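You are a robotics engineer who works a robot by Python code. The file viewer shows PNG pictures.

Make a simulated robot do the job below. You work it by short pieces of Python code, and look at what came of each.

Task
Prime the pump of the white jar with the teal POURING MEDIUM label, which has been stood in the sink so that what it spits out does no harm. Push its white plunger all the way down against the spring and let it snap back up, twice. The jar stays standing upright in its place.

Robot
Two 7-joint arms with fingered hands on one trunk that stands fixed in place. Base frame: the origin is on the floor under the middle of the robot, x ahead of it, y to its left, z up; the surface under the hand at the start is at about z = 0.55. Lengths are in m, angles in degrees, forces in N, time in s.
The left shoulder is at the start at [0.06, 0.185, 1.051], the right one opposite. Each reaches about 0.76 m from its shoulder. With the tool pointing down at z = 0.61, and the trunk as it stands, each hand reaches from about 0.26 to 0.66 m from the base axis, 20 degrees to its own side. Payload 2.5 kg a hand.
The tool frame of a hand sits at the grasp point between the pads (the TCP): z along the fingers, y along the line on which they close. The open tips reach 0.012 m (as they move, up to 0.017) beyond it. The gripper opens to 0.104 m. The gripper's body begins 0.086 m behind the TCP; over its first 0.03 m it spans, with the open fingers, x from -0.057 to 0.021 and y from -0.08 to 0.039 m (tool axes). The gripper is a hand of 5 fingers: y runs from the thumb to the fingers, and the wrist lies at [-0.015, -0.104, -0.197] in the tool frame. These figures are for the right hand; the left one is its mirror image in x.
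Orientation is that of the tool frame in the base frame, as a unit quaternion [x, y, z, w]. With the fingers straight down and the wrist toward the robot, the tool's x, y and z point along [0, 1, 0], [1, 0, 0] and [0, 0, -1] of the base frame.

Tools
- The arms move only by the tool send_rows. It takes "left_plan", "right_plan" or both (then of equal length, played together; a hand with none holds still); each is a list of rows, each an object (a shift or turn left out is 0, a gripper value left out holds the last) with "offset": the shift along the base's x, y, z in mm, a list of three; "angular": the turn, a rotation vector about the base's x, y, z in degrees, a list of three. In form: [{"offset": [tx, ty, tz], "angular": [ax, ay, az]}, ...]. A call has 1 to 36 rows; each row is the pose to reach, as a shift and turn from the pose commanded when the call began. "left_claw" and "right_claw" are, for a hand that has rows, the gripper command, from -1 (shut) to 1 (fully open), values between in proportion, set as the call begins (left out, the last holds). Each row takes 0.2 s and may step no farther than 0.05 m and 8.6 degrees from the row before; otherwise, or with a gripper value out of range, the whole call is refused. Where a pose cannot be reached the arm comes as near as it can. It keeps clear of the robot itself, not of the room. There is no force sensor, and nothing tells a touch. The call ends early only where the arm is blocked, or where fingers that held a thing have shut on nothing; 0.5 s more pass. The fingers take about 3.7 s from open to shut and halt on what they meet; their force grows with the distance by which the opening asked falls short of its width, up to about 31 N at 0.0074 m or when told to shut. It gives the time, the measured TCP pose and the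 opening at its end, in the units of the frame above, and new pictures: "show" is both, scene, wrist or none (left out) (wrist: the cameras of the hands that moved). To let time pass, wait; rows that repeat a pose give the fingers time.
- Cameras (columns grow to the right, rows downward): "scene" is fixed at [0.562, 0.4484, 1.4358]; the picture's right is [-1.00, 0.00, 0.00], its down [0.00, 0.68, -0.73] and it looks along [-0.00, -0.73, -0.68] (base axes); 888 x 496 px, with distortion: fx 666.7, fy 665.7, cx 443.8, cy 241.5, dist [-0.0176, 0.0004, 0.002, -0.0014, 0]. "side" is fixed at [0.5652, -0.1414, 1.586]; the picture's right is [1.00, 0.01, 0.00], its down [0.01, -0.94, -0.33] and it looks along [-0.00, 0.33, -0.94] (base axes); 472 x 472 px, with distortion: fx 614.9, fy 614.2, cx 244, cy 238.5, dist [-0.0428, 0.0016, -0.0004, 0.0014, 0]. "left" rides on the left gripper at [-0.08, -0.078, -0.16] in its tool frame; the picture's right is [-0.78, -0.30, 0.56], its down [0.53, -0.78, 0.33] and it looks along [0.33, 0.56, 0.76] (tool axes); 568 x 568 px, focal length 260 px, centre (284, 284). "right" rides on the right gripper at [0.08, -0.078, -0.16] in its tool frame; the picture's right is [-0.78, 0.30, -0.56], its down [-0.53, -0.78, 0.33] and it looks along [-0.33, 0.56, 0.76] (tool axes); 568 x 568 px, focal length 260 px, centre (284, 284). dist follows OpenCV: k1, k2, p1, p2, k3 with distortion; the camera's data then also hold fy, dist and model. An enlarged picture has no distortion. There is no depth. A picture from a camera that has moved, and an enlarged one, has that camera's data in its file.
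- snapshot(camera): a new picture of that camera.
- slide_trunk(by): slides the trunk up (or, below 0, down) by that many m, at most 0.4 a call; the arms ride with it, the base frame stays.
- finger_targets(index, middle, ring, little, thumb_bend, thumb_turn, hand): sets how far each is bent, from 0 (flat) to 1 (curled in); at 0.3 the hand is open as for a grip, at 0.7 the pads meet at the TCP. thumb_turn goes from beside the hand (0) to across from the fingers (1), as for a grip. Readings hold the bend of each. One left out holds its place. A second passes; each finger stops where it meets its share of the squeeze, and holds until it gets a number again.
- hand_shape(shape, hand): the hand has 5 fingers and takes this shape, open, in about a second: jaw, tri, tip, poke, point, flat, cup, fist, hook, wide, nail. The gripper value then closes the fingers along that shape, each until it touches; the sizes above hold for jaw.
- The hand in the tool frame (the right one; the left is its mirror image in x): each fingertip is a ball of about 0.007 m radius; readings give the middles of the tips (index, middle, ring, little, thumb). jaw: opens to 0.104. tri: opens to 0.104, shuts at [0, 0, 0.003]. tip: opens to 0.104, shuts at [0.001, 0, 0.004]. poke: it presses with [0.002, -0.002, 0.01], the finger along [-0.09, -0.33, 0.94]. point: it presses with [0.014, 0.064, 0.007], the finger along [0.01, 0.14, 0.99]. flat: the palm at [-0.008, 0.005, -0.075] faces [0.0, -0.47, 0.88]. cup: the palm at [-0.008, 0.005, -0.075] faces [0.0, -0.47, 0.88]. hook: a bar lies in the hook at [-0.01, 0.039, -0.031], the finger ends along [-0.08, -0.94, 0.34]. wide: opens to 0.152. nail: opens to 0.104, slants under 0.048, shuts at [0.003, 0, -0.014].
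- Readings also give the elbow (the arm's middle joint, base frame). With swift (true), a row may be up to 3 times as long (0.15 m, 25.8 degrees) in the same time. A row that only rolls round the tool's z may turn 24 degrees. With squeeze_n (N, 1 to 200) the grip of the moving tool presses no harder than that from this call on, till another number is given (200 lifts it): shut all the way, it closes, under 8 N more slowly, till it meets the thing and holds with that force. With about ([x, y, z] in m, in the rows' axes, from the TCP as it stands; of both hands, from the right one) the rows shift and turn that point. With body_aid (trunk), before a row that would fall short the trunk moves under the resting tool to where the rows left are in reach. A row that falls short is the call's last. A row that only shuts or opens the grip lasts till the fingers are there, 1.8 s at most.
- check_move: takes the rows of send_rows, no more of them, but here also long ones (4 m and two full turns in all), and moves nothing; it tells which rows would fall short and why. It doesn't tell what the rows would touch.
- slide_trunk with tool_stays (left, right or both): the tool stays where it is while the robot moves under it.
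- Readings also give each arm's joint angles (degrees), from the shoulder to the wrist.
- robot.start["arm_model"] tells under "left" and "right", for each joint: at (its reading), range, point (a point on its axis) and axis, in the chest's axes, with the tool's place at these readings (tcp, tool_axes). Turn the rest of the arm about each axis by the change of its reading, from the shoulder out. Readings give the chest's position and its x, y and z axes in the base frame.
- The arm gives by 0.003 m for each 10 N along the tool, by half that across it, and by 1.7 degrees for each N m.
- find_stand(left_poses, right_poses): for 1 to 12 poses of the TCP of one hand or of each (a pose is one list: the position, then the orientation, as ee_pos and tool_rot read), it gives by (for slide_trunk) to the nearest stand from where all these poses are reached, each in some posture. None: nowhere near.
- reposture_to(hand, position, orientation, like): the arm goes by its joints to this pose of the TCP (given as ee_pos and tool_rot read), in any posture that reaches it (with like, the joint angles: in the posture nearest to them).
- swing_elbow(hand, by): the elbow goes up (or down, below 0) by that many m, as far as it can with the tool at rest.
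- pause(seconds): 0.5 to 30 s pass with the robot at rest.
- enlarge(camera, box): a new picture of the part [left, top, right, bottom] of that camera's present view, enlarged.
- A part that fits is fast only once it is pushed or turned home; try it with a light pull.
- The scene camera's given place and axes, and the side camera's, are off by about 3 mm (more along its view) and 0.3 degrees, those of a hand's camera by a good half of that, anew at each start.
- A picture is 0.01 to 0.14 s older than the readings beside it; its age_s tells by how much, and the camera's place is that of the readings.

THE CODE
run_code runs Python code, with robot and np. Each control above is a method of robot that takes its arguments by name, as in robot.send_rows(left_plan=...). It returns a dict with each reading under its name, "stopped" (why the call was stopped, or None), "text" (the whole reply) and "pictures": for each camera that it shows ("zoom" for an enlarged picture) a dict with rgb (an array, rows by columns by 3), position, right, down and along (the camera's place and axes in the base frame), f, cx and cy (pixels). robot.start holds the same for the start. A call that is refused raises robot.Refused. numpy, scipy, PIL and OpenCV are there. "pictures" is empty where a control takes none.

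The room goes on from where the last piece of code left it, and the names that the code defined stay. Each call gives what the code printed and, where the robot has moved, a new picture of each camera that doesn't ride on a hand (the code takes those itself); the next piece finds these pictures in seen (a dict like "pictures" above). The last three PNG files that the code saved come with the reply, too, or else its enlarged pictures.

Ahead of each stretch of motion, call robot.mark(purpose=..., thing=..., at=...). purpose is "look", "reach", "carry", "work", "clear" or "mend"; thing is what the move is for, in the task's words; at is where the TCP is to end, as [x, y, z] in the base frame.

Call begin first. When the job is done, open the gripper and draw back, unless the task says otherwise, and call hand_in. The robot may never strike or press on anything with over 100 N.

Request:
begin()

```text
The code runs in /workdir/runs/start0.
t: 0.0
left_ee_pos: [0.4858, 0.1865, 1.0278]
left_tool_rot: [0.707, 0.708, 0.0, 0.0]
left_grip_width: 0.1037
left_shape: jaw
left_bend: [0.3, 0.3, 0.3, 0.3, 0.3, 0.97]
left_fingertips: [[-0.0062, 0.0583, 0.0026], [0.0102, 0.0593, 0.0046], [0.0281, 0.0595, 0.0004], [0.0426, 0.0571, -0.0196], [0.0, -0.0595, 0.0026]]
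left_joint angles: [79.0, 36.5, -33.7, 101.6, 54.8, -115.2, 38.0]
left_elbow: [0.2843, 0.337, 1.0263]
right_ee_pos: [0.4871, -0.1899, 1.0285]
right_tool_rot: [0.708, 0.707, 0.0, -0.001]
right_grip_width: 0.1038
right_shape: jaw
right_bend: [0.3, 0.3, 0.3, 0.3, 0.3, 0.97]
right_fingertips: [[0.0067, 0.0584, 0.0029], [-0.0106, 0.0589, 0.0038], [-0.028, 0.0594, 0.0006], [-0.0429, 0.0572, -0.0185], [0.0, -0.0593, 0.0019]]
right_joint angles: [88.8, 45.5, -49.6, 101.5, -113.8, 104.8, -136.5]
right_elbow: [0.2582, -0.3681, 1.0575]
trunk travel left (down, up): [-0.446, 0.494]
chest position: [0.0007, 0.0004, 1.0521]
chest axes: [[1.0, 0.0, 0.0], [0.0, 1.0, 0.0], [0.0, 0.0, 1.0]]
at 0 s; pictures: scene, side
```

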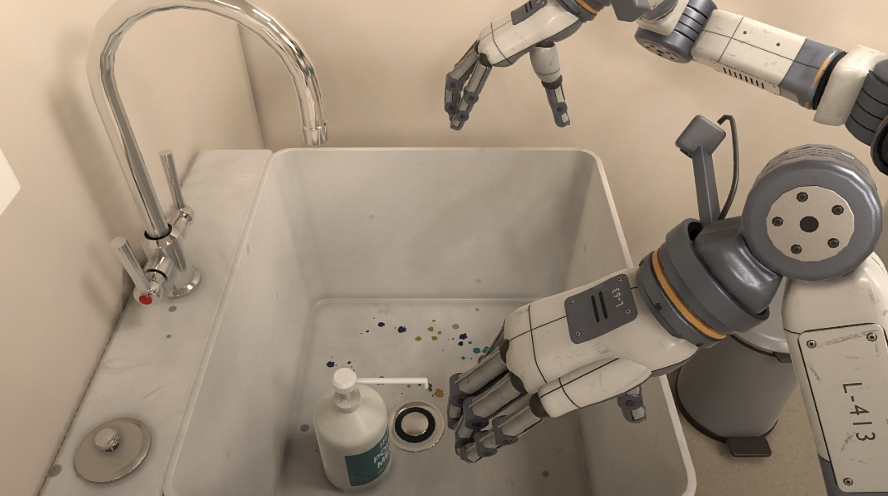

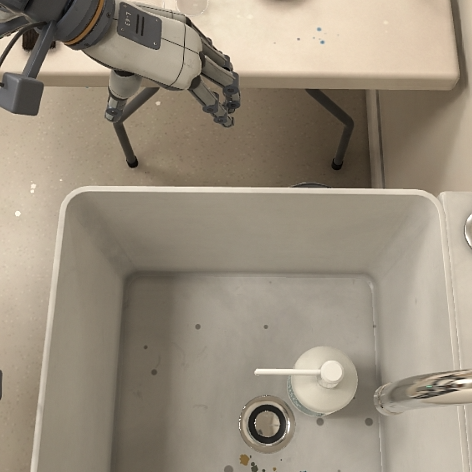

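```python
print(robot.start.keys())
print(robot.start['arm_model'])
for k,v in robot.start['pictures'].items():
    print(k,{a:b for a,b in v.items() if a!='rgb'})
z1=robot.enlarge(camera='scene',box=[295,345,445,495])
z2=robot.enlarge(camera='side',box=[245,315,375,445])
for z in (z1,z2):
    print({a:b for a,b in z['pictures']['zoom'].items() if a!='rgb'}, z['pictures']['zoom']['rgb'].shape)
```

```text
dict_keys(['stopped', 'text', 't', 'left_ee_pos', 'left_tool_rot', 'left_grip_width', 'left_shape', 'left_bend', 'left_fingertips', 'left_joint angles', 'left_elbow', 'right_ee_pos', 'right_tool_rot', 'right_grip_width', 'right_shape', 'right_bend', 'right_fingertips', 'right_joint angles', 'right_elbow', 'trunk travel left (down, up)', 'chest position', 'chest axes', 'pictures', 'arm_model'])
{'left': {'at': [79.04, 36.5, -33.74, 101.58, 54.76, -115.17, 37.99], 'range': [[-66.0, 170.0], [-23.0, 147.0], [-147.0, 147.0], [2.0, 144.0], [-164.0, 164.0], [-115.0, 115.0], [-172.0, 172.0]], 'point': [[0.06, 0.1262, 0.0], [0.06, 0.185, 0.0], [0.1239, 0.2332, -0.0124], [0.2827, 0.3367, -0.0262], [0.3263, 0.3002, 0.0378], [0.3818, 0.2017, 0.1737], [0.4149, 0.2017, 0.1298]], 'axis': [[0.0, -1.0, 0.0], [0.1902, 0.0, 0.9817], [-0.7892, -0.5948, 0.1529], [0.3799, -0.6685, -0.6394], [-0.3142, 0.5569, -0.7689], [-0.4914, -0.7884, -0.3702], [-0.6015, -0.0001, 0.7989]], 'slides': [False, False, False, False, False, False, False], 'tcp': [0.4862, 0.1868, -0.0236], 'tool_axes': [[-0.0004, 1.0, -0.0001], [1.0, 0.0004, -0.0004], [-0.0004, -0.0001, -1.0]]}, 'right': {'at': [88.79, 45.48, -49.63, 101.51, -113.82, 104.84, -136.47], 'range': [[-66.0, 170.0], [-23.0, 147.0], [-147.0, 147.0], [2.0, 144.0], [-164.0, 164.0], [-115.0, 115.0], [-172.0, 172.0]], 'point': [[0.06, -0.1262, 0.0], [0.06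, -0.185, 0.0], [0.1168, -0.2428, -0.0012], [0.2604, -0.3668, 0.0087], [0.3101, -0.3233, 0.0631], [0.3819, -0.2056, 0.1738], [0.415, -0.2056, 0.1299]], 'axis': [[0.0, -1.0, 0.0], [-0.0211, 0.0, -0.9998], [0.701, -0.713, -0.0148], [-0.4457, -0.4542, 0.7714], [0.4057, 0.6657, 0.6263], [-0.55, 0.7251, -0.4145], [0.6018, 0.0, -0.7986]], 'slides': [False, False, False, False, False, False, False], 'tcp': [0.4863, -0.1906, -0.0234], 'tool_axes': [[0.0001, 1.0, 0.0], [1.0, -0.0001, 0.0], [0.0, 0.0, -1.0]]}}
scene {'position': array([0.562 , 0.4484, 1.4358]), 'right': array([-1.   ,  0.003,  0.   ]), 'down': array([ 0.002 ,  0.6827, -0.7307]), 'along': array([-0.0022, -0.7307, -0.6827]), 'f': 666.7, 'cx': 443.8, 'cy': 241.5, 'fy': 665.7, 'dist': array([-0.0176,  0.0004,  0.002 , -0.0014,  0.    ]), 'model': 'radial', 'age_s': 0.091}
right {'position': array([ 0.4094, -0.1109,  1.1884]), 'right': array([ 0.2964, -0.7762,  0.5565]), 'down': array([-0.7774, -0.5345, -0.3316]), 'along': array([ 0.5549, -0.3342, -0.7618]), 'f': 260.1, 'cx': 284.0, 'cy': 284.0, 'age_s': 0.036}
left {'position': array([0.4084, 0.1064, 1.1885]), 'right': array([-0.2956, -0.7767, -0.5563]), 'down': array([-0.7774,  0.534 , -0.3326]), 'along': array([ 0.5553,  0.334 , -0.7616]), 'f': 260.1, 'cx': 284.0, 'cy': 284.0, 'age_s': 0.029}
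side {'position': array([ 0.5652, -0.1414,  1.586 ]), 'right': array([0.9999, 0.0126, 0.    ]), 'down': array([ 0.012 , -0.9449, -0.3272]), 'along': array([-0.0041,  0.3272, -0.9449]), 'f': 614.9, 'cx': 244.0, 'cy': 238.5, 'fy': 614.2, 'dist': array([-0.0428,  0.0016, -0.0004,  0.0014,  0.    ]), 'model': 'radial', 'age_s': 0.069}
{'position': array([0.562 , 0.4484, 1.4358]), 'right': array([-1.   ,  0.003,  0.   ]), 'down': array([ 0.002 ,  0.6827, -0.7307]), 'along': array([-0.0022, -0.7307, -0.6827]), 'f': 2209.2, 'cx': 688.3, 'cy': -343.2, 'age_s': 0.091} (498, 888, 3)
{'position': array([ 0.5652, -0.1414,  1.586 ]), 'right': array([0.9999, 0.0126, 0.    ]), 'down': array([ 0.012 , -0.9449, -0.3272]), 'along': array([-0.0041,  0.3272, -0.9449]), 'f': 2206.8, 'cx': -2.2, 'cy': -275.1, 'age_s': 0.069} (472, 472, 3)
at 0 s; pictures: 002_zoom.png, 003_zoom.png
```

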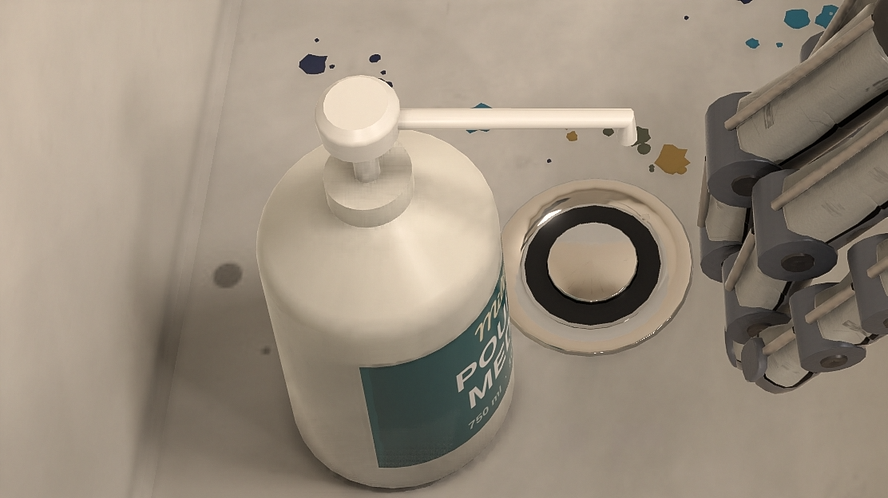

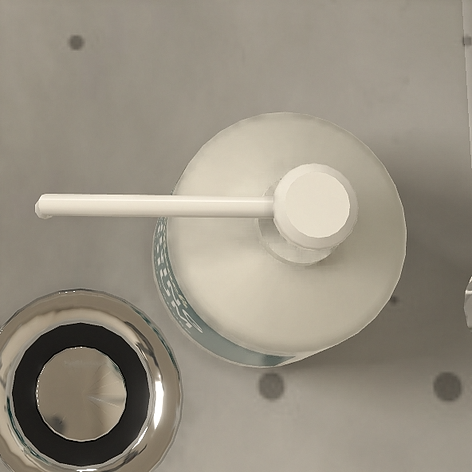

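```python
import cv2
from PIL import Image
def ray(c,u,v):
    fy=c.get('fy',c['f'])
    if 'dist' in c:
        K=np.array([[c['f'],0,c['cx']],[0,fy,c['cy']],[0,0,1]])
        x,y=cv2.undistortPoints(np.array([[[u,v]]],float),K,np.array(c['dist']))[0,0]
    else: x,y=(u-c['cx'])/c['f'],(v-c['cy'])/fy
    d=x*np.array(c['right'])+y*np.array(c['down'])+np.array(c['along'])
    return np.array(c['position']),d/np.linalg.norm(d)
def tri(*rs):
    A=np.zeros((3,3));b=np.zeros(3)
    for p,d in rs:
        M=np.eye(3)-np.outer(d,d);A+=M;b+=M@p
    X=np.linalg.solve(A,b)
    return X.round(4),[round(float(np.linalg.norm(np.cross(X-p,d))),4) for p,d in rs]
def proj(c,X):
    d=np.array(X)-c['position'];z=d@c['along']
    return np.array([c['cx']+c['f']*(d@c['right'])/z,c['cy']+c.get('fy',c['f'])*(d@c['down'])/z])
S=robot.start['pictures']['scene'];D=robot.start['pictures']['side']
Z1=z1['pictures']['zoom'];Z2=z2['pictures']['zoom']
print('head',tri(ray(Z1,357,101),ray(Z2,317,204)))
print('spout end',tri(ray(Z1,633,113),ray(Z2,40,204)))
print('drain',tri(ray(Z1,592,262),ray(Z2,81,393)))
print('tap mouth',tri(ray(S,316,140),ray(D,385,400)))
a=robot.enlarge(camera='scene',box=[305,355,385,435])
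b=robot.enlarge(camera='side',box=[290,335,370,415])
Image.fromarray(np.hstack([robot.start['pictures']['left']['rgb'],robot.start['pictures']['right']['rgb']])).save('w.png')
Image.fromarray(a['pictures']['zoom']['rgb']).save('a.png')
Image.fromarray(b['pictures']['zoom']['rgb']).save('b.png')
```

```text
head (array([ 0.6831, -0.0399,  0.7537]), [0.0007, 0.0007])
spout end (array([ 0.5805, -0.0402,  0.7453]), [0.0007, 0.0007])
drain (array([ 0.6033, -0.0999,  0.5456]), [0.001, 0.001])
tap mouth (array([ 0.6842, -0.1002,  1.0605]), [0.0021, 0.0021])
at 0 s; pictures: w.png, a.png, b.png
```

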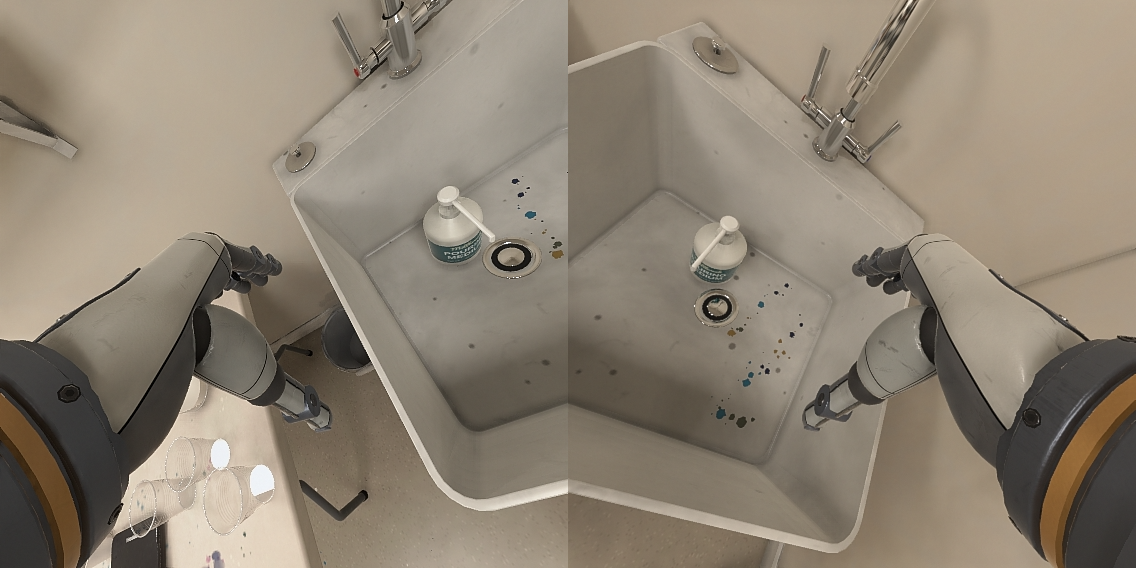

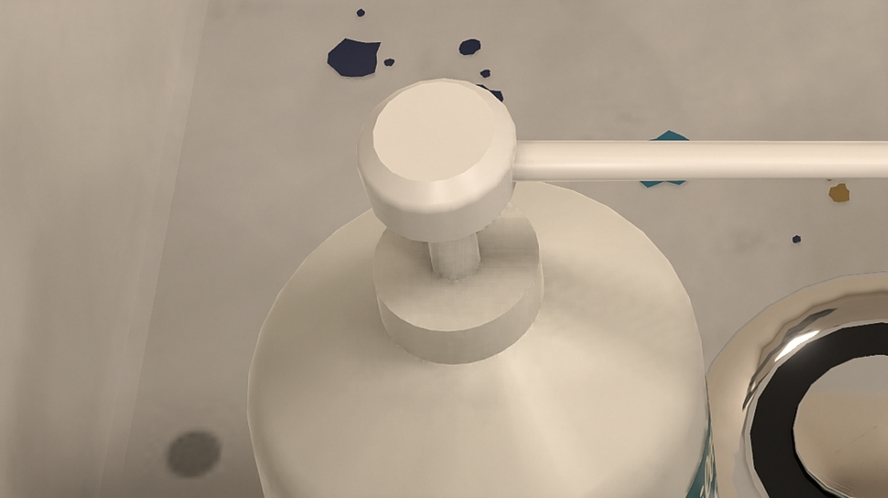

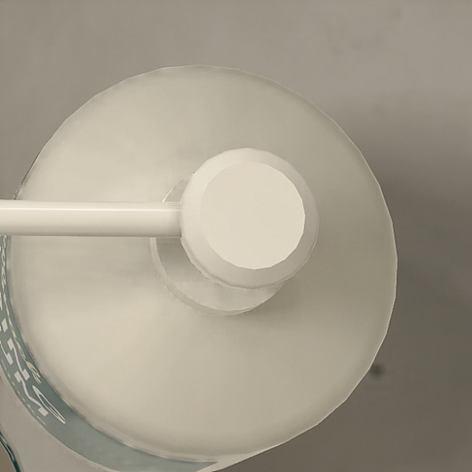

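```python
A=a['pictures']['zoom'];B=b['pictures']['zoom']
L=robot.start['pictures']['left'];R=robot.start['pictures']['right']
H,e=tri(ray(A,433,130),ray(B,253,215));print(H,e)
print(tri(ray(L,448,192),ray(R,729-568,222)))
print(tri(ray(A,433,130),ray(B,253,215),ray(L,448,192),ray(R,729-568,222)))
def onplane(r,ax,val):
    p,d=r;return (p+d*(val-p[ax])/d[ax]).round(4)
dist=(H-A['position'])@A['along'];print('flat dia',120/A['f']*dist,'head dia',159/A['f']*dist)
rh=159/A['f']*dist/2
print('head lower front edge',onplane(ray(A,440,241),1,H[1]+rh))
print('stem base front',onplane(ray(A,456,279),1,H[1]+0.005))
rc=168/A['f']*(dist+.03)/2
print(rc,'collar top front',onplane(ray(A,452,331),1,H[1]+rc),'collar bottom',onplane(ray(A,455,364),1,H[1]+rc))
# rim
print('rim corner near-left', tri(ray(D,68,195),ray(L,462,505)))
print('rim corner far-left', tri(ray(D,434,196),ray(L,294,196)),tri(ray(D,434,196),ray(R,650-568,44)))
print('rim near right', tri(ray(S,594,155),ray(R,847-568,547)))
for z in (0.85,0.87,0.9):
    print(z,[onplane(ray(D,*p),2,z) for p in [(250,188),(48,330),(452,330)]],[onplane(ray(S,*p),2,z) for p in [(430,149),(630,260),(225,310)]])
print('tap',tri(ray(S,160,235),ray(R,848-568,110)))
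```

```text
[ 0.6838 -0.0399  0.7526] [0.0008, 0.0008]
(array([ 0.6789, -0.0393,  0.767 ]), [0.0019, 0.0019])
(array([ 0.6836, -0.0394,  0.758 ]), [0.0027, 0.0018, 0.0039, 0.0018])
flat dia 0.02382265132435953 head dia 0.03156501300477638
head lower front edge [ 0.683  -0.0241  0.7377]
stem base front [ 0.6839 -0.0349  0.7082]
0.01728375866261398 collar top front [ 0.6834 -0.0226  0.7082] collar bottom [ 0.684  -0.0226  0.6961]
rim corner near-left (array([0.338 , 0.1638, 0.867 ]), [0.0011, 0.0011])
rim corner far-left (array([0.8042, 0.1685, 0.8608]), [0.0019, 0.0019]) (array([0.8081, 0.1778, 0.849 ]), [0.0023, 0.0023])
rim near right (array([ 0.3337, -0.378 ,  0.8435]), [0.002, 0.002])
0.85 [array([0.5689, 0.1833, 0.85  ]), array([ 0.3259, -0.0071,  0.85  ]), array([ 8.151e-01, -7.000e-04,  8.500e-01])] [array([ 0.5804, -0.3841,  0.85  ]), array([ 0.3269, -0.1441,  0.85  ]), array([ 0.8142, -0.063 ,  0.85  ])]
0.87 [array([0.5688, 0.1745, 0.87  ]), array([ 0.3324, -0.0107,  0.87  ]), array([ 0.8083, -0.0046,  0.87  ])] [array([ 0.5797, -0.3557,  0.87  ]), array([ 0.3349, -0.1239,  0.87  ]), array([ 0.8056, -0.0456,  0.87  ])]
0.9 [array([0.5687, 0.1613, 0.9   ]), array([ 0.3421, -0.0162,  0.9   ]), array([ 0.7981, -0.0103,  0.9   ])] [array([ 0.5788, -0.313 ,  0.9   ]), array([ 0.347 , -0.0935,  0.9   ]), array([ 0.7927, -0.0194,  0.9   ])]
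tap (array([ 0.8736, -0.0934,  0.9461]), [0.0045, 0.0045])
at 0 s; pictures: none, as the robot has not moved
```

```python
from scipy.spatial.transform import Rotation as Rot
st=robot.start
p0=np.array(st['right_ee_pos']);R0=Rot.from_quat(st['right_tool_rot'])
f=np.array([-0.09,-0.33,0.94]);f/=np.linalg.norm(f)
fb=R0.apply(f);ax=np.cross(fb,[0,0,-1]);rv=ax/np.linalg.norm(ax)*np.arcsin(np.linalg.norm(ax))
R1=Rot.from_rotvec(rv)*R0
print(np.degrees(rv),R1.as_quat(),R1.as_matrix())
Hc=np.array([0.6835,-0.0397,0.755])
tipo=R1.apply([0.002,-0.002,0.01])
Tc=Hc-tipo
print(Tc,'wrist',Tc+R1.apply([-0.015,-0.104,-0.197]),'cam',Tc+R1.apply([0.08,-0.078,-0.16]))
rows=[{'offset':((Tc+[0,0,dz]-p0)*1000).tolist(),'angular':np.degrees(rv).tolist()} for dz in (0.03,0,-0.02,-0.04)]
c=robot.check_move(right_plan=rows);print(c['text'])
print(robot.find_stand(right_poses=[list(Tc+[0,0,dz])+list(R1.as_quat()) for dz in (0.03,-0.04)])['text'])
```

```text
[  5.15684639 -19.37843977   0.        ] [0.69675435 0.69598307 0.15068923 0.08621886] [[-0.01419936  0.94387396  0.33000049]
 [ 0.99584298 -0.01634774  0.08960757]
 [ 0.08997301  0.32990104 -0.93971813]]
[ 0.68211614 -0.04262046  0.76487704] wrist [ 0.51915614 -0.07351063  0.9143422 ] cam [0.55455794 0.02398489 0.8966975 ]
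every row is in reach
right fingertips at the last pose, as now bent (base frame): [[0.737, -0.038, 0.741], [0.738, -0.055, 0.739], [0.737, -0.072, 0.742], [0.729, -0.089, 0.757], [0.626, -0.042, 0.703]]
by: -0.1
at 0 s; pictures: scene, side
```

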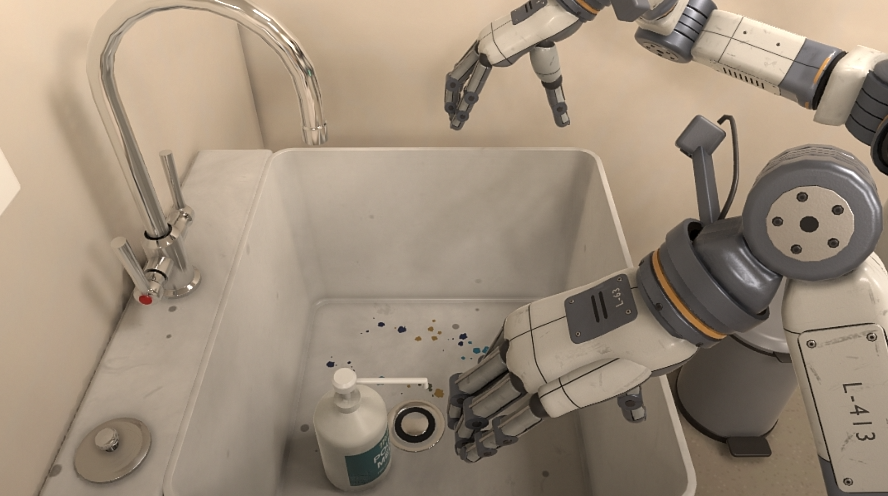

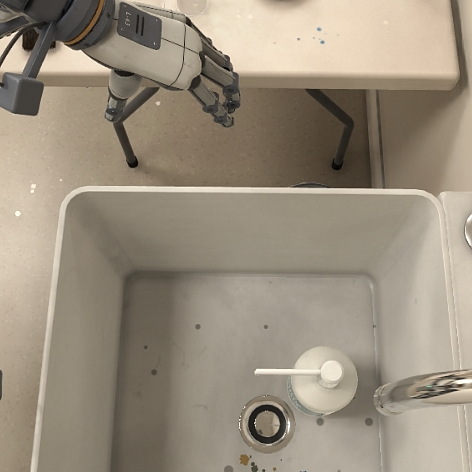

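```python
robot.mark(purpose='reach',thing='white plunger of the POURING MEDIUM jar',at=(Tc+[0,0,0.025]).tolist())
r=robot.hand_shape(shape='poke',hand='right');print(r['text'])
print(R1.apply(r['right_fingertips']).round(4))
w=robot.snapshot(camera='right');Image.fromarray(w['pictures']['right']['rgb']).save('w.png')
```

```text
t: 1.6
left_ee_pos: [0.4858, 0.1865, 1.0278]
left_tool_rot: [0.707, 0.708, 0.0, 0.0]
left_grip_width: 0.1037
left_shape: jaw
left_bend: [0.3, 0.3, 0.3, 0.3, 0.3, 0.97]
left_fingertips: [[-0.0062, 0.0583, 0.0026], [0.0102, 0.0593, 0.0046], [0.0281, 0.0595, 0.0004], [0.0426, 0.0571, -0.0196], [0.0, -0.0595, 0.0026]]
left_joint angles: [79.0, 36.5, -33.7, 101.6, 54.8, -115.2, 38.0]
left_elbow: [0.2843, 0.337, 1.0263]
right_ee_pos: [0.487, -0.1899, 1.0285]
right_tool_rot: [0.708, 0.707, 0.0, -0.001]
right_grip_width: 0.0
right_shape: poke
right_bend: [0.66, 0.92, 0.92, 0.92, 1.0, 0.92]
right_fingertips: [[0.0028, 0.0061, 0.0048], [-0.0091, -0.0037, -0.0451], [-0.0256, -0.0074, -0.0505], [-0.0378, -0.0102, -0.0551], [0.0124, 0.0021, -0.0362]]
right_joint angles: [88.8, 45.5, -49.6, 101.5, -113.8, 104.8, -136.5]
right_elbow: [0.2582, -0.3681, 1.0575]
trunk travel left (down, up): [-0.446, 0.494]
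chest position: [0.0007, 0.0004, 1.0521]
chest axes: [[1.0, 0.0, 0.0], [0.0, 1.0, 0.0], [0.0, 0.0, 1.0]]
[[ 0.0073  0.0031 -0.0022]
 [-0.0182 -0.013   0.0403]
 [-0.0233 -0.0299  0.0427]
 [-0.0273 -0.0424  0.045 ]
 [-0.0101  0.0091  0.0358]]
at 2 s; pictures: scene, side, w.png
```

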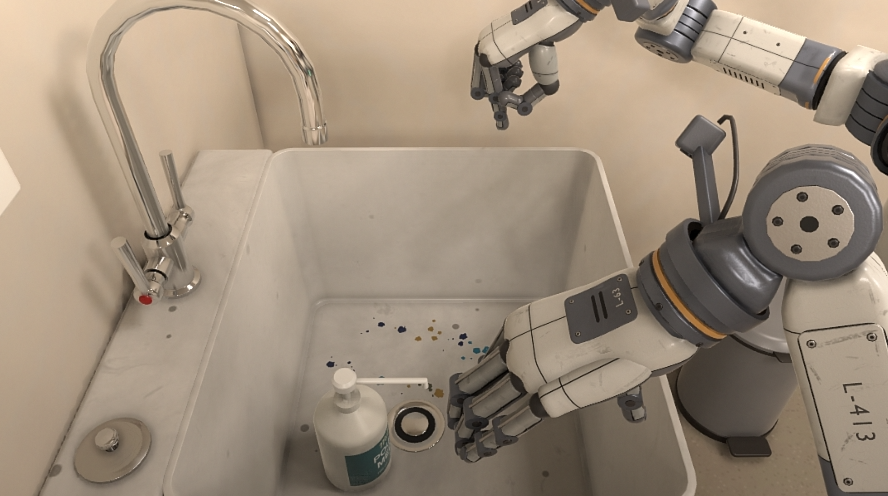

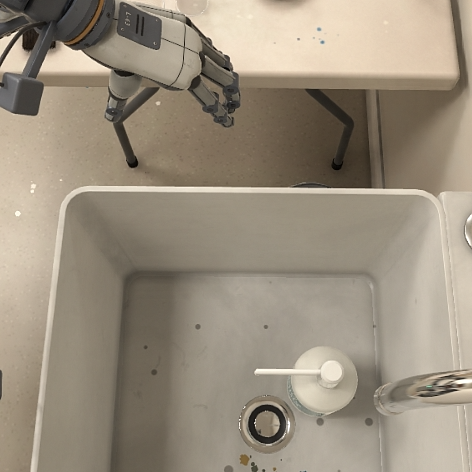

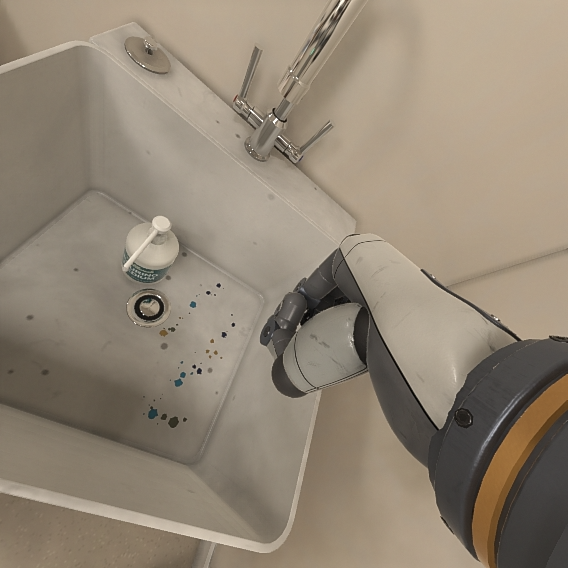

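```python
z=robot.enlarge(camera='scene',box=[450,20,580,140])
C=z['pictures']['zoom']
def tipw(r): return np.array(r['right_ee_pos'])+Rot.from_quat(r['right_tool_rot']).apply(r['right_fingertips'][0])
print(proj(C,tipw(r)),proj(C,np.array(r['right_ee_pos'])+R0.apply([0.002,-0.002,0.01])),C['f'])
print(z.get('right_fingertips'))
```

```text
[395.71061479 428.40271992] [423.96853156 442.93746382] 2739.9
None
at 2 s; pictures: 012_zoom.png
```

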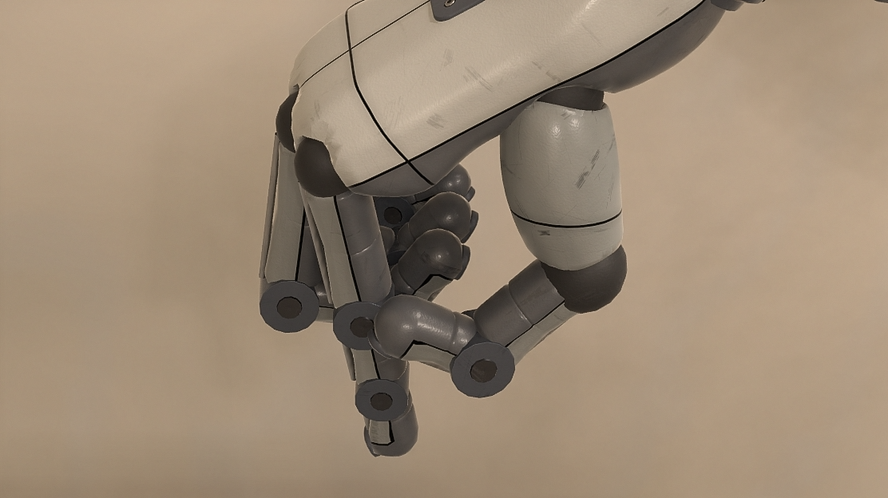

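```python
p0=np.array(r['right_ee_pos']);R0=Rot.from_quat(r['right_tool_rot'])
tipc=R1.apply(r['right_fingertips'][0])
Tc=Hc+[0,0,0.007]-tipc
goal=Tc+[0,0,0.03]
ctrl=goal+[-0.03,-0.02,0.09]
N=12;rows=[];prev=p0
for i in range(1,N+1):
    u=i/N;s=0.5*(u*u*(3-2*u))+0.5*u**1.4
    p=(1-s)**2*p0+2*s*(1-s)*ctrl+s*s*goal
    assert np.linalg.norm(p-prev)<0.049;prev=p
    rows.append({'offset':((p-p0)*1000).tolist(),'angular':(np.degrees(rv)*min(1,s*1.15)).tolist()})
c=robot.check_move(right_plan=rows);print(c['text'])
if 'every row' in c['text']:
    robot.mark(purpose='reach',thing='white plunger of the POURING MEDIUM jar',at=goal.tolist())
    r=robot.send_rows(right_plan=rows,show='wrist');print(r['text']);print(tipw(r))
    Image.fromarray(r['pictures']['right']['rgb']).save('w.png')
    z=robot.enlarge(camera='scene',box=[295,320,415,440]);Image.fromarray(z['pictures']['zoom']['rgb']).save('a.png')
```

```text
every row is in reach
right fingertips at the last pose, as now bent (base frame): [[0.683, -0.041, 0.791], [0.658, -0.056, 0.834], [0.653, -0.073, 0.836], [0.649, -0.086, 0.839], [0.665, -0.035, 0.83]]
t: 4.4
left_ee_pos: [0.4859, 0.1865, 1.0277]
left_tool_rot: [0.707, 0.708, 0.0, 0.0]
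left_grip_width: 0.1037
left_shape: jaw
left_bend: [0.3, 0.3, 0.3, 0.3, 0.3, 0.97]
left_fingertips: [[-0.0062, 0.0583, 0.0026], [0.0102, 0.0593, 0.0046], [0.0281, 0.0595, 0.0004], [0.0426, 0.0571, -0.0196], [0.0, -0.0595, 0.0026]]
left_joint angles: [78.9, 36.6, -33.7, 101.7, 54.7, -115.1, 38.0]
left_elbow: [0.2838, 0.3389, 1.0271]
right_ee_pos: [0.6752, -0.0423, 0.7939]
right_tool_rot: [0.696, 0.697, 0.151, 0.088]
right_grip_width: 0.0
right_shape: poke
right_bend: [0.71, 0.93, 0.95, 0.96, 1.0, 1.0]
right_fingertips: [[0.0019, 0.0004, 0.0031], [-0.0095, -0.0039, -0.047], [-0.0248, -0.0064, -0.0555], [-0.0373, -0.0084, -0.0625], [0.0059, -0.0031, -0.0419]]
right_joint angles: [67.7, 14.8, -72.5, 60.4, -158.0, 48.2, -118.0]
right_elbow: [0.3093, -0.2334, 0.9579]
right joints allow a turn about the tool's z of: [50.0, -30.0]
trunk travel left (down, up): [-0.446, 0.494]
chest position: [0.0003, 0.0006, 1.0516]
chest axes: [[1.0, 0.0, -0.0001], [0.0, 1.0, 0.0], [0.0001, 0.0, 1.0]]
[ 0.67657702 -0.04014041  0.79128849]
at 4 s; pictures: scene, side, w.png, a.png
```

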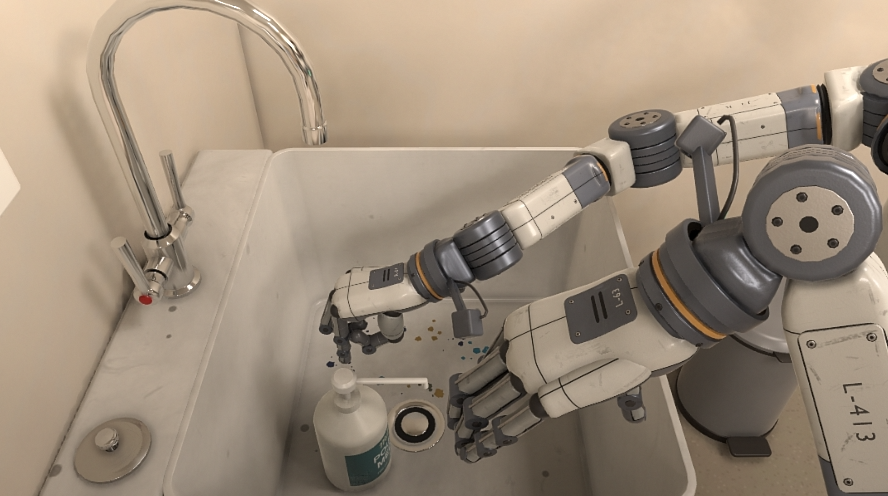

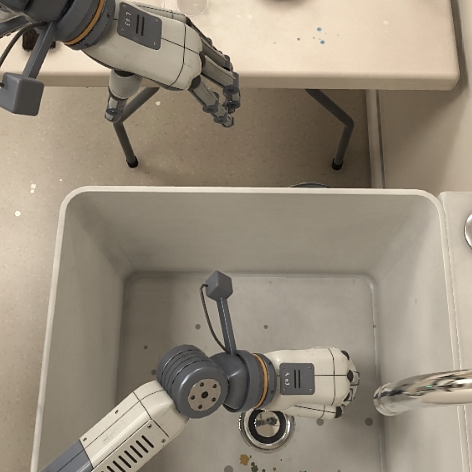

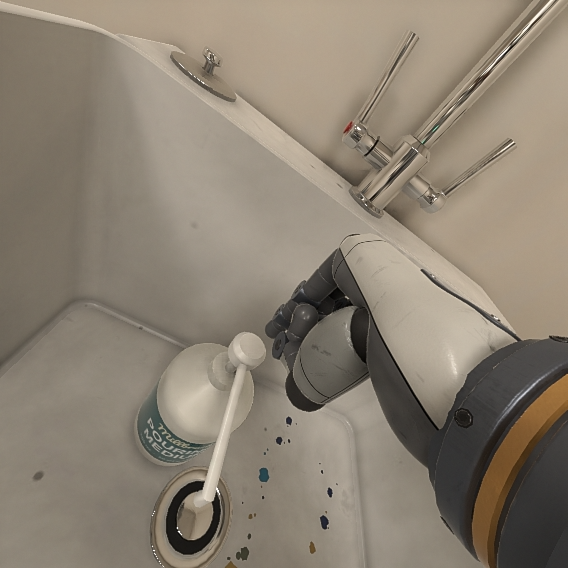

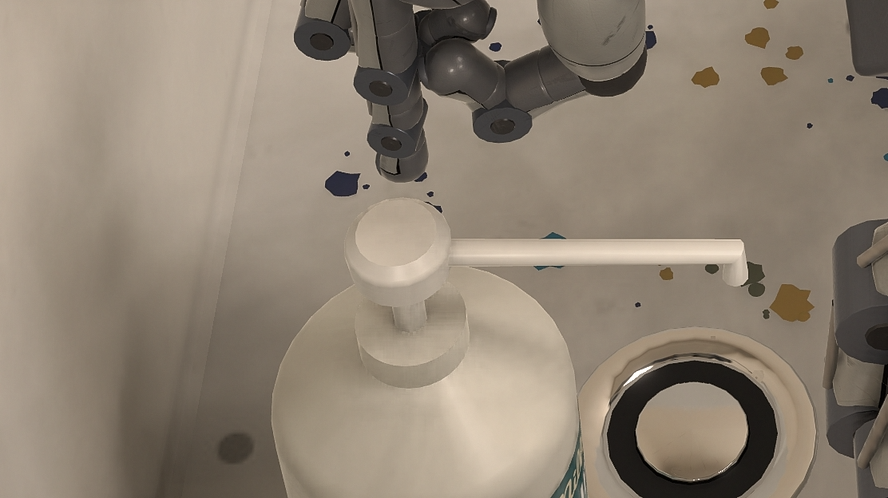

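```python
C=z['pictures']['zoom'];print('tip proj',proj(C,tipw(r)))
zw=robot.enlarge(camera='right',box=[200,295,310,405]);W=zw['pictures']['zoom']
print('tip in W',proj(W,tipw(r)),'head in W',proj(W,Hc))
ze=robot.enlarge(camera='scene',box=[500,90,720,270]);E=ze['pictures']['zoom']
el=np.array(r['right_elbow']);print(proj(E,el),'mm/px',1000*((el-E['position'])@E['along'])/E['f'])
m=robot.start['arm_model']['right']
def fk(q,chest=(0.0003,0.0006,1.0516)):
    Rm=Rot.identity();t=np.zeros(3);pts=[];axs=[]
    for i in range(7):
        p=np.array(m['point'][i]);a_=np.array(m['axis'][i])
        pts.append(Rm.apply(p)+t+chest);axs.append(Rm.apply(a_))
        Ri=Rot.from_rotvec(a_*np.radians(q[i]-m['at'][i]))
        t=t+Rm.apply(p-Ri.apply(p));Rm=Rm*Ri
    return Rm.apply(m['tcp'])+t+chest,np.array(pts),np.array(axs)
q=np.array(r['right_joint angles']);tc,pts,axs=fk(q);print(tc,pts.round(3),axs.round(2))
for k in range(65):
    tc,pts,axs=fk(q);J=np.vstack([np.cross(axs,tc-pts).T,axs.T])
    q=q+np.degrees(np.linalg.pinv(J)@np.array([0.007/65,0,-0.001,0,0,0]))
tc,pts,axs=fk(q);print(q,tc,pts.round(3),axs.round(2))
```

```text
tip proj [409.34098471 151.82507378]
tip in W [382.12890104 191.16885339] head in W [267.14770697 272.0147029 ]
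[541.01258192 160.83210367] mm/px 0.4507263603583916
[ 0.67588956 -0.0417903   0.79343943] [[ 0.06  -0.126  1.052]
 [ 0.06  -0.184  1.052]
 [ 0.133 -0.205  1.022]
 [ 0.309 -0.235  0.956]
 [ 0.382 -0.192  0.946]
 [ 0.512 -0.073  0.943]
 [ 0.558 -0.069  0.913]] [[ 0.   -1.    0.  ]
 [-0.38  0.   -0.93]
 [ 0.89 -0.26 -0.37]
 [ 0.29 -0.29  0.91]
 [ 0.74  0.68 -0.02]
 [-0.5   0.52 -0.69]
 [ 0.83  0.06 -0.55]]
[  63.0441004     8.95484166  -74.02710498   46.14016837 -163.57698726
   36.94273629 -115.03617604] [ 0.68274977 -0.04180414  0.72842119] [[ 0.06  -0.126  1.052]
 [ 0.06  -0.184  1.052]
 [ 0.132 -0.197  1.015]
 [ 0.303 -0.207  0.934]
 [ 0.379 -0.175  0.91 ]
 [ 0.519 -0.073  0.878]
 [ 0.565 -0.069  0.848]] [[ 0.   -1.    0.  ]
 [-0.45  0.   -0.89]
 [ 0.88 -0.16 -0.45]
 [ 0.4  -0.27  0.88]
 [ 0.8   0.58 -0.18]
 [-0.51  0.48 -0.71]
 [ 0.83  0.06 -0.55]]
at 4 s; pictures: 017_zoom.png, 018_zoom.png
```

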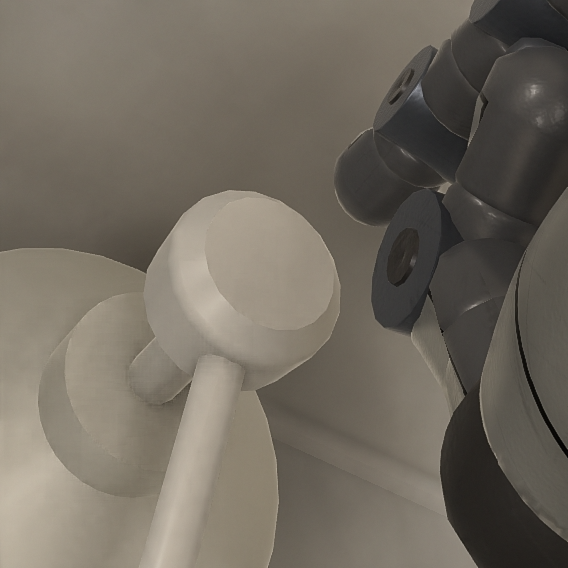

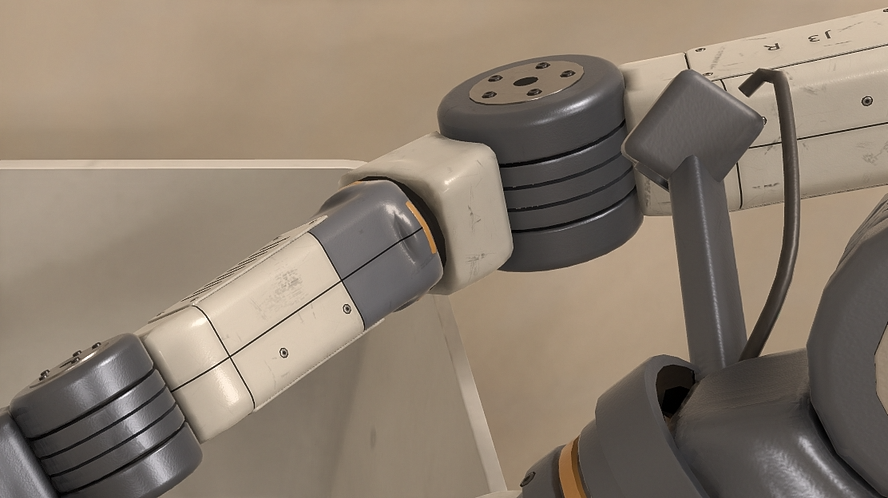

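```python
print('head',tri(ray(C,396,232),ray(W,269,263)),tri(ray(C,396,232),ray(W,269,263),ray(B,253,215)),tri(ray(W,269,263),ray(B,253,215)))
print('tip',tri(ray(C,402,156),ray(W,380,180)),tipw(r))
print('collar top',tri(ray(C,411,322),ray(W,155,377)))
print('tip at known z',onplane(ray(C,402,156),2,0.7913),onplane(ray(W,380,180),2,0.7913))
for zz in (0.752,0.755,0.758): print(onplane(ray(C,396,232),2,zz),onplane(ray(W,269,263),2,zz),onplane(ray(B,253,215),2,zz))
```

```text
head (array([ 0.6842, -0.0387,  0.7556]), [0.0007, 0.0007]) (array([ 0.6838, -0.0394,  0.7549]), [0.0009, 0.0012, 0.0014]) (array([ 0.683 , -0.0397,  0.7569]), [0.001, 0.001])
tip (array([ 0.6788, -0.0395,  0.7906]), [0.0003, 0.0003]) [ 0.67657702 -0.04014041  0.79128849]
collar top (array([ 0.6849, -0.0387,  0.7103]), [0.0018, 0.0018])
tip at known z [ 0.6785 -0.0387  0.7913] [ 0.6783 -0.0395  0.7913]
[ 0.6845 -0.0404  0.752 ] [ 0.6877 -0.0407  0.752 ] [ 0.683  -0.0399  0.752 ]
[ 0.6839 -0.0383  0.755 ] [ 0.6853 -0.0396  0.755 ] [ 0.6826 -0.0403  0.755 ]
[ 0.6834 -0.0361  0.758 ] [ 0.6829 -0.0385  0.758 ] [ 0.6822 -0.0406  0.758 ]
at 4 s; pictures: none, as the robot has not moved
```

```python
cmd=goal.copy()
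def go(offs,show='none',**k):
    global cmd,r
    r=robot.send_rows(right_plan=[{'offset':list(map(float,o))} for o in offs],show=show,**k)
    cmd=cmd+np.array(offs[-1])/1000
    print('stopped',r['stopped'],'cmd',cmd.round(4),'ee',r['right_ee_pos'],r['right_tool_rot'],'tip',tipw(r).round(4),r['right_fingertips'][0],r['right_bend'],'elbow',r['right_elbow'],r['chest position'])
def look():
    global C,W
    C=robot.enlarge(camera='scene',box=[295,320,415,440])['pictures']['zoom']
    W=robot.enlarge(camera='right',box=[200,285,310,395])['pictures']['zoom']
robot.mark(purpose='work',thing='white plunger of the POURING MEDIUM jar',at=(cmd+[0.0055,0.0005,-0.054]).tolist())
go([[3,.3,-9],[5.5,.5,-19],[5.5,.5,-27],[5.5,.5,-34],[5.5,.5,-41],[5.5,.5,-48],[5.5,.5,-54]])
look()
```

```text
stopped None cmd [ 0.6817 -0.0423  0.7402] ee [0.6823, -0.0418, 0.7469] [0.696, 0.696, 0.154, 0.089] tip [ 0.6837 -0.0396  0.7443] [0.0019, 0.0004, 0.0031] [0.71, 0.93, 0.95, 0.96, 1.0, 1.0] elbow [0.3087, -0.2202, 0.9537] [-0.0008, -0.0011, 1.0509]
at 7 s; pictures: scene, side, 020_zoom.png, 021_zoom.png
```

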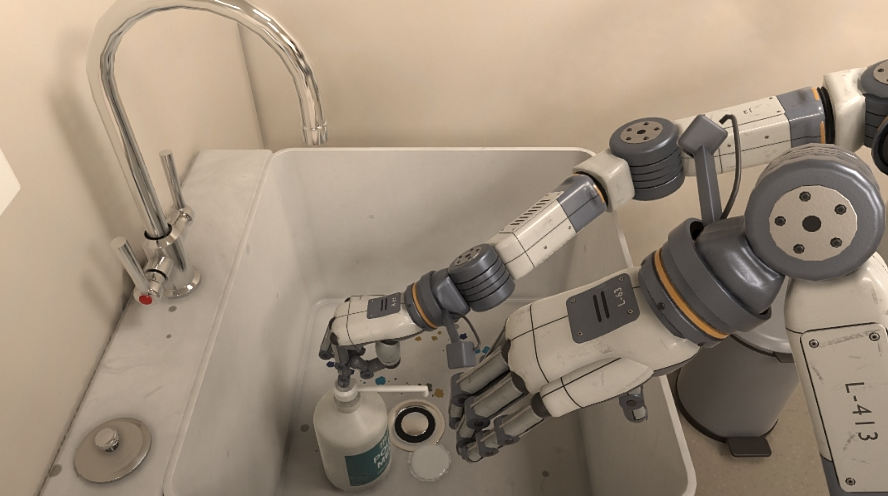

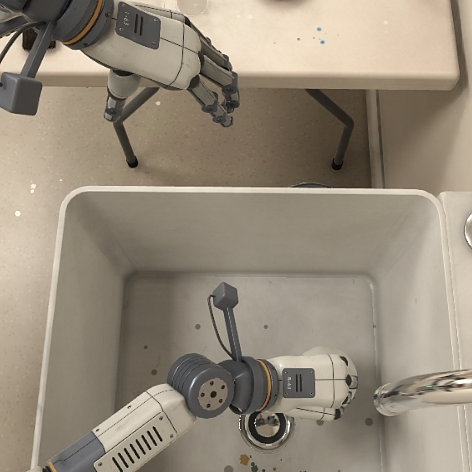

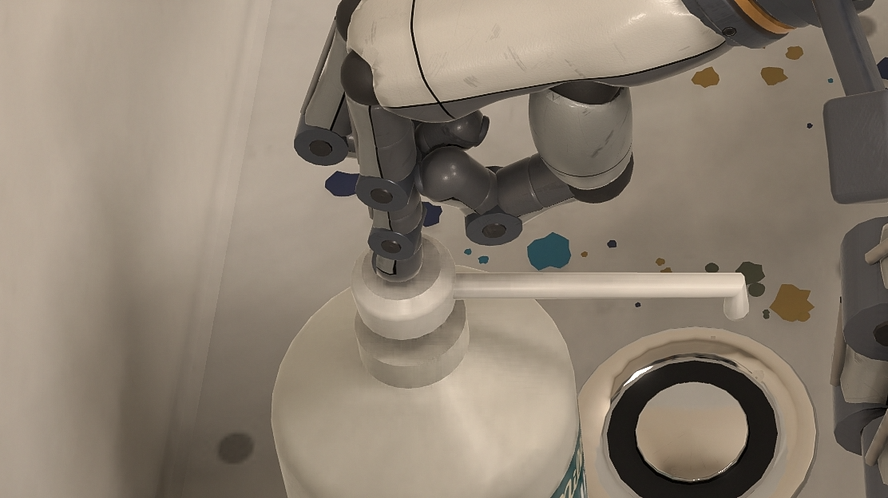

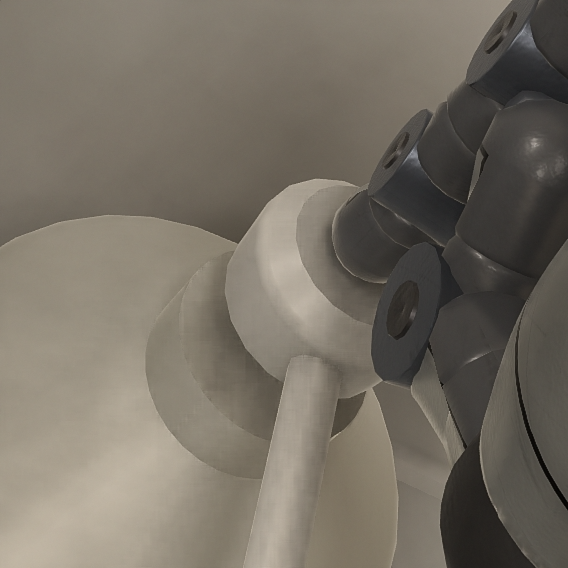

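```python
def spoutz(C):
    g=C['rgb'].astype(float).mean(2)[:,600:650].mean(1)
    d=np.gradient(g);lo,hi=225,345
    j=lo+np.argmin(d[lo:hi]);wgt=np.clip(-d[j-2:j+3],0,None);v=(np.arange(j-2,j+3)*wgt).sum()/wgt.sum()
    return round(v,2),onplane(ray(C,625,v),1,-0.037)[2]
C0=z['pictures']['zoom']
print(spoutz(C0),spoutz(C))
robot.mark(purpose='work',thing='white plunger of the POURING MEDIUM jar',at=(cmd+[0,0,-0.005]).tolist())
go([[0,0,-2.5],[0,0,-5]])
look();print(spoutz(C))
```

```text
(np.float64(263.46), np.float64(0.7406)) (np.float64(296.76), np.float64(0.7233))
stopped None cmd [ 0.6817 -0.0423  0.7352] ee [0.6823, -0.0402, 0.744] [0.695, 0.696, 0.156, 0.089] tip [ 0.6837 -0.038   0.7414] [0.0019, 0.0004, 0.0031] [0.71, 0.93, 0.95, 0.96, 1.0, 1.0] elbow [0.3089, -0.2166, 0.951] [-0.0009, -0.001, 1.0509]
(np.float64(303.02), np.float64(0.72))
at 8 s; pictures: scene, side, 024_zoom.png, 025_zoom.png
```

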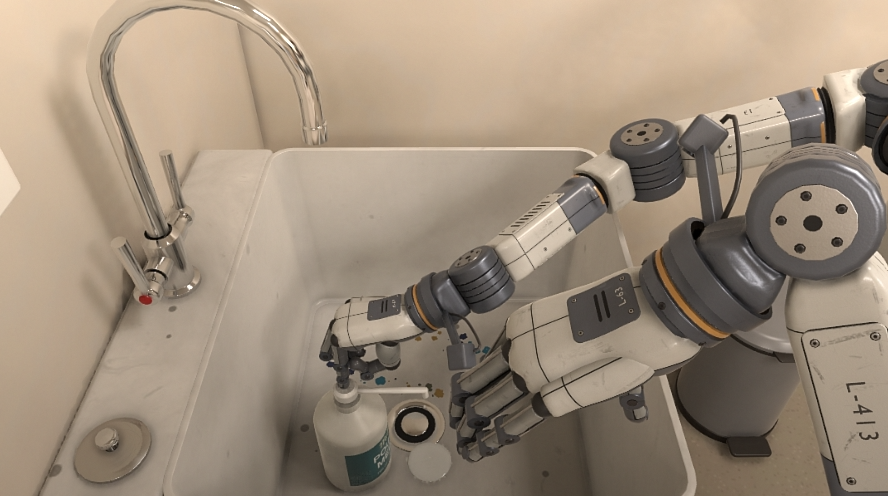

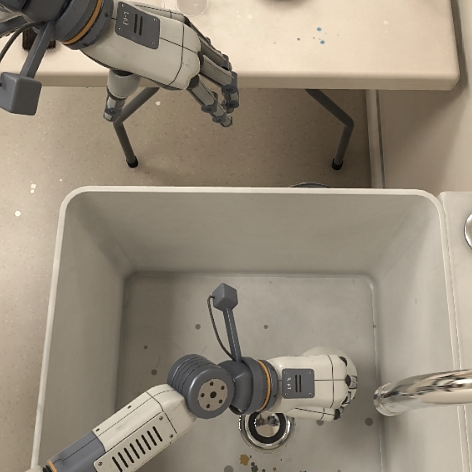

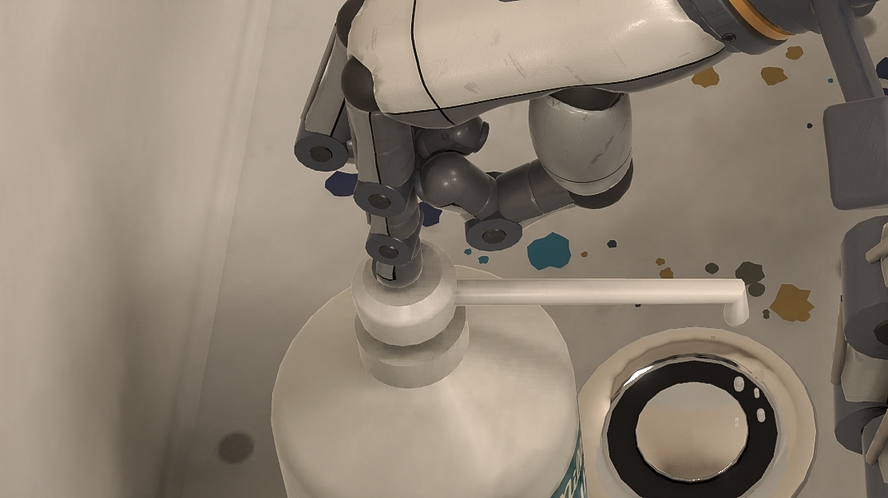

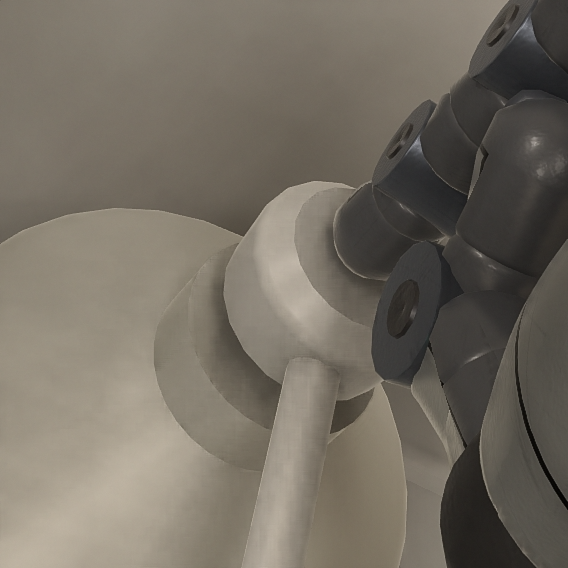

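```python
robot.mark(purpose='work',thing='white plunger of the POURING MEDIUM jar',at=(cmd+[0,0,-0.005]).tolist())
go([[0,0,-2.5],[0,0,-5]])
look();print(spoutz(C))
```

```text
stopped None cmd [ 0.6817 -0.0423  0.7302] ee [0.6819, -0.0408, 0.7427] [0.695, 0.696, 0.157, 0.093] tip [ 0.6833 -0.0386  0.7401] [0.0019, 0.0004, 0.0031] [0.71, 0.93, 0.95, 0.96, 1.0, 1.0] elbow [0.3103, -0.2145, 0.9511] [-0.0023, -0.0001, 1.0516]
(np.float64(306.54), np.float64(0.7181))
at 9 s; pictures: scene, side, 028_zoom.png, 029_zoom.png
```

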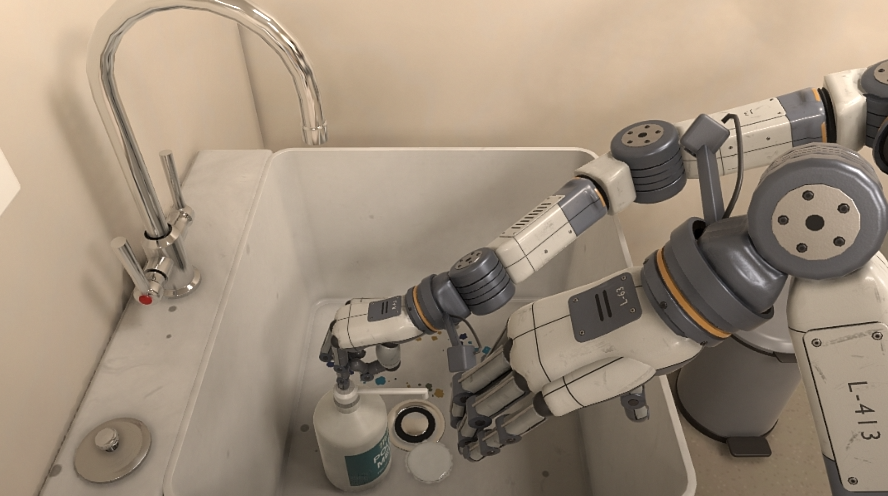

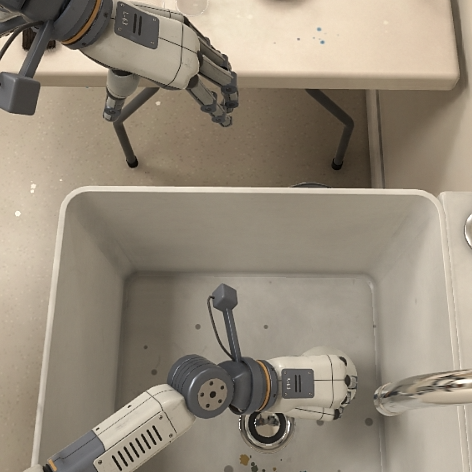

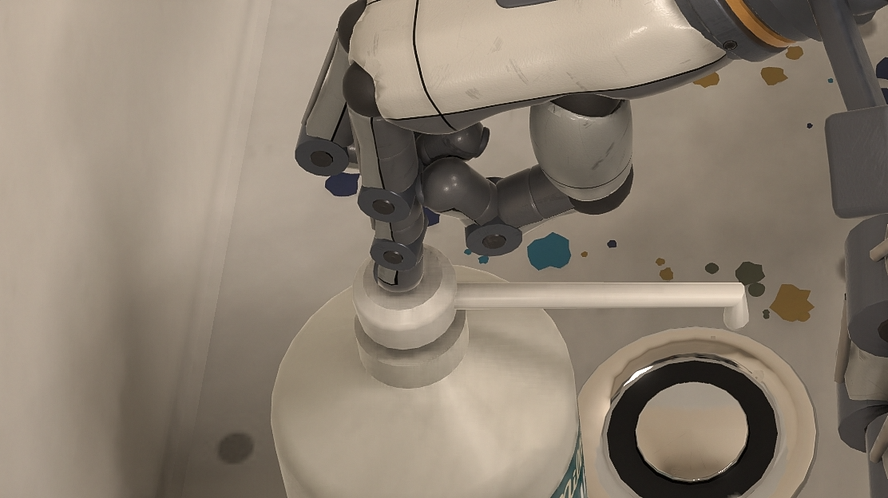

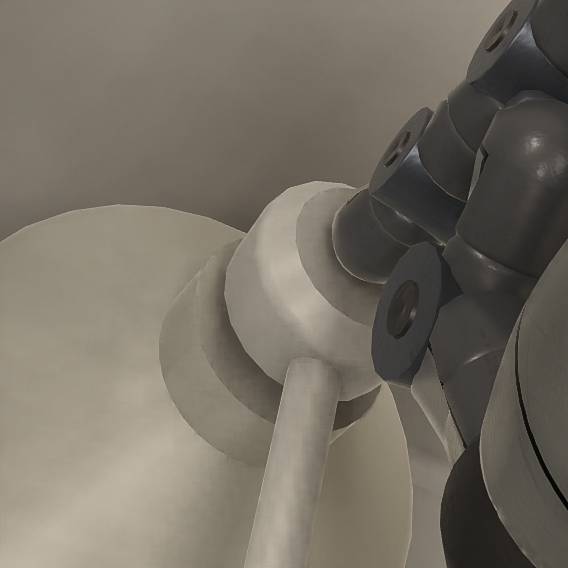

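```python
def shift(Ca,Cb,box):
    l,t,rr,bb=box
    ga=cv2.cvtColor(Ca['rgb'],cv2.COLOR_RGB2GRAY).astype(np.float32)[t:bb,l:rr];gb=cv2.cvtColor(Cb['rgb'],cv2.COLOR_RGB2GRAY).astype(np.float32)[t:bb,l:rr]
    M=np.eye(2,3,dtype=np.float32)
    _,M=cv2.findTransformECC(ga,gb,M,cv2.MOTION_TRANSLATION)
    return M[:,2].round(2)
print('collar shift px',shift(C0,C,(350,368,475,400)),'stain',shift(C0,C,(200,420,270,480)))
a2=robot.enlarge(camera='scene',box=[305,355,385,435]);A2=a2['pictures']['zoom']
```

```text
collar shift px [ 0.11 -0.19] stain [-0.07  0.23]
at 9 s; pictures: 031_zoom.png
```

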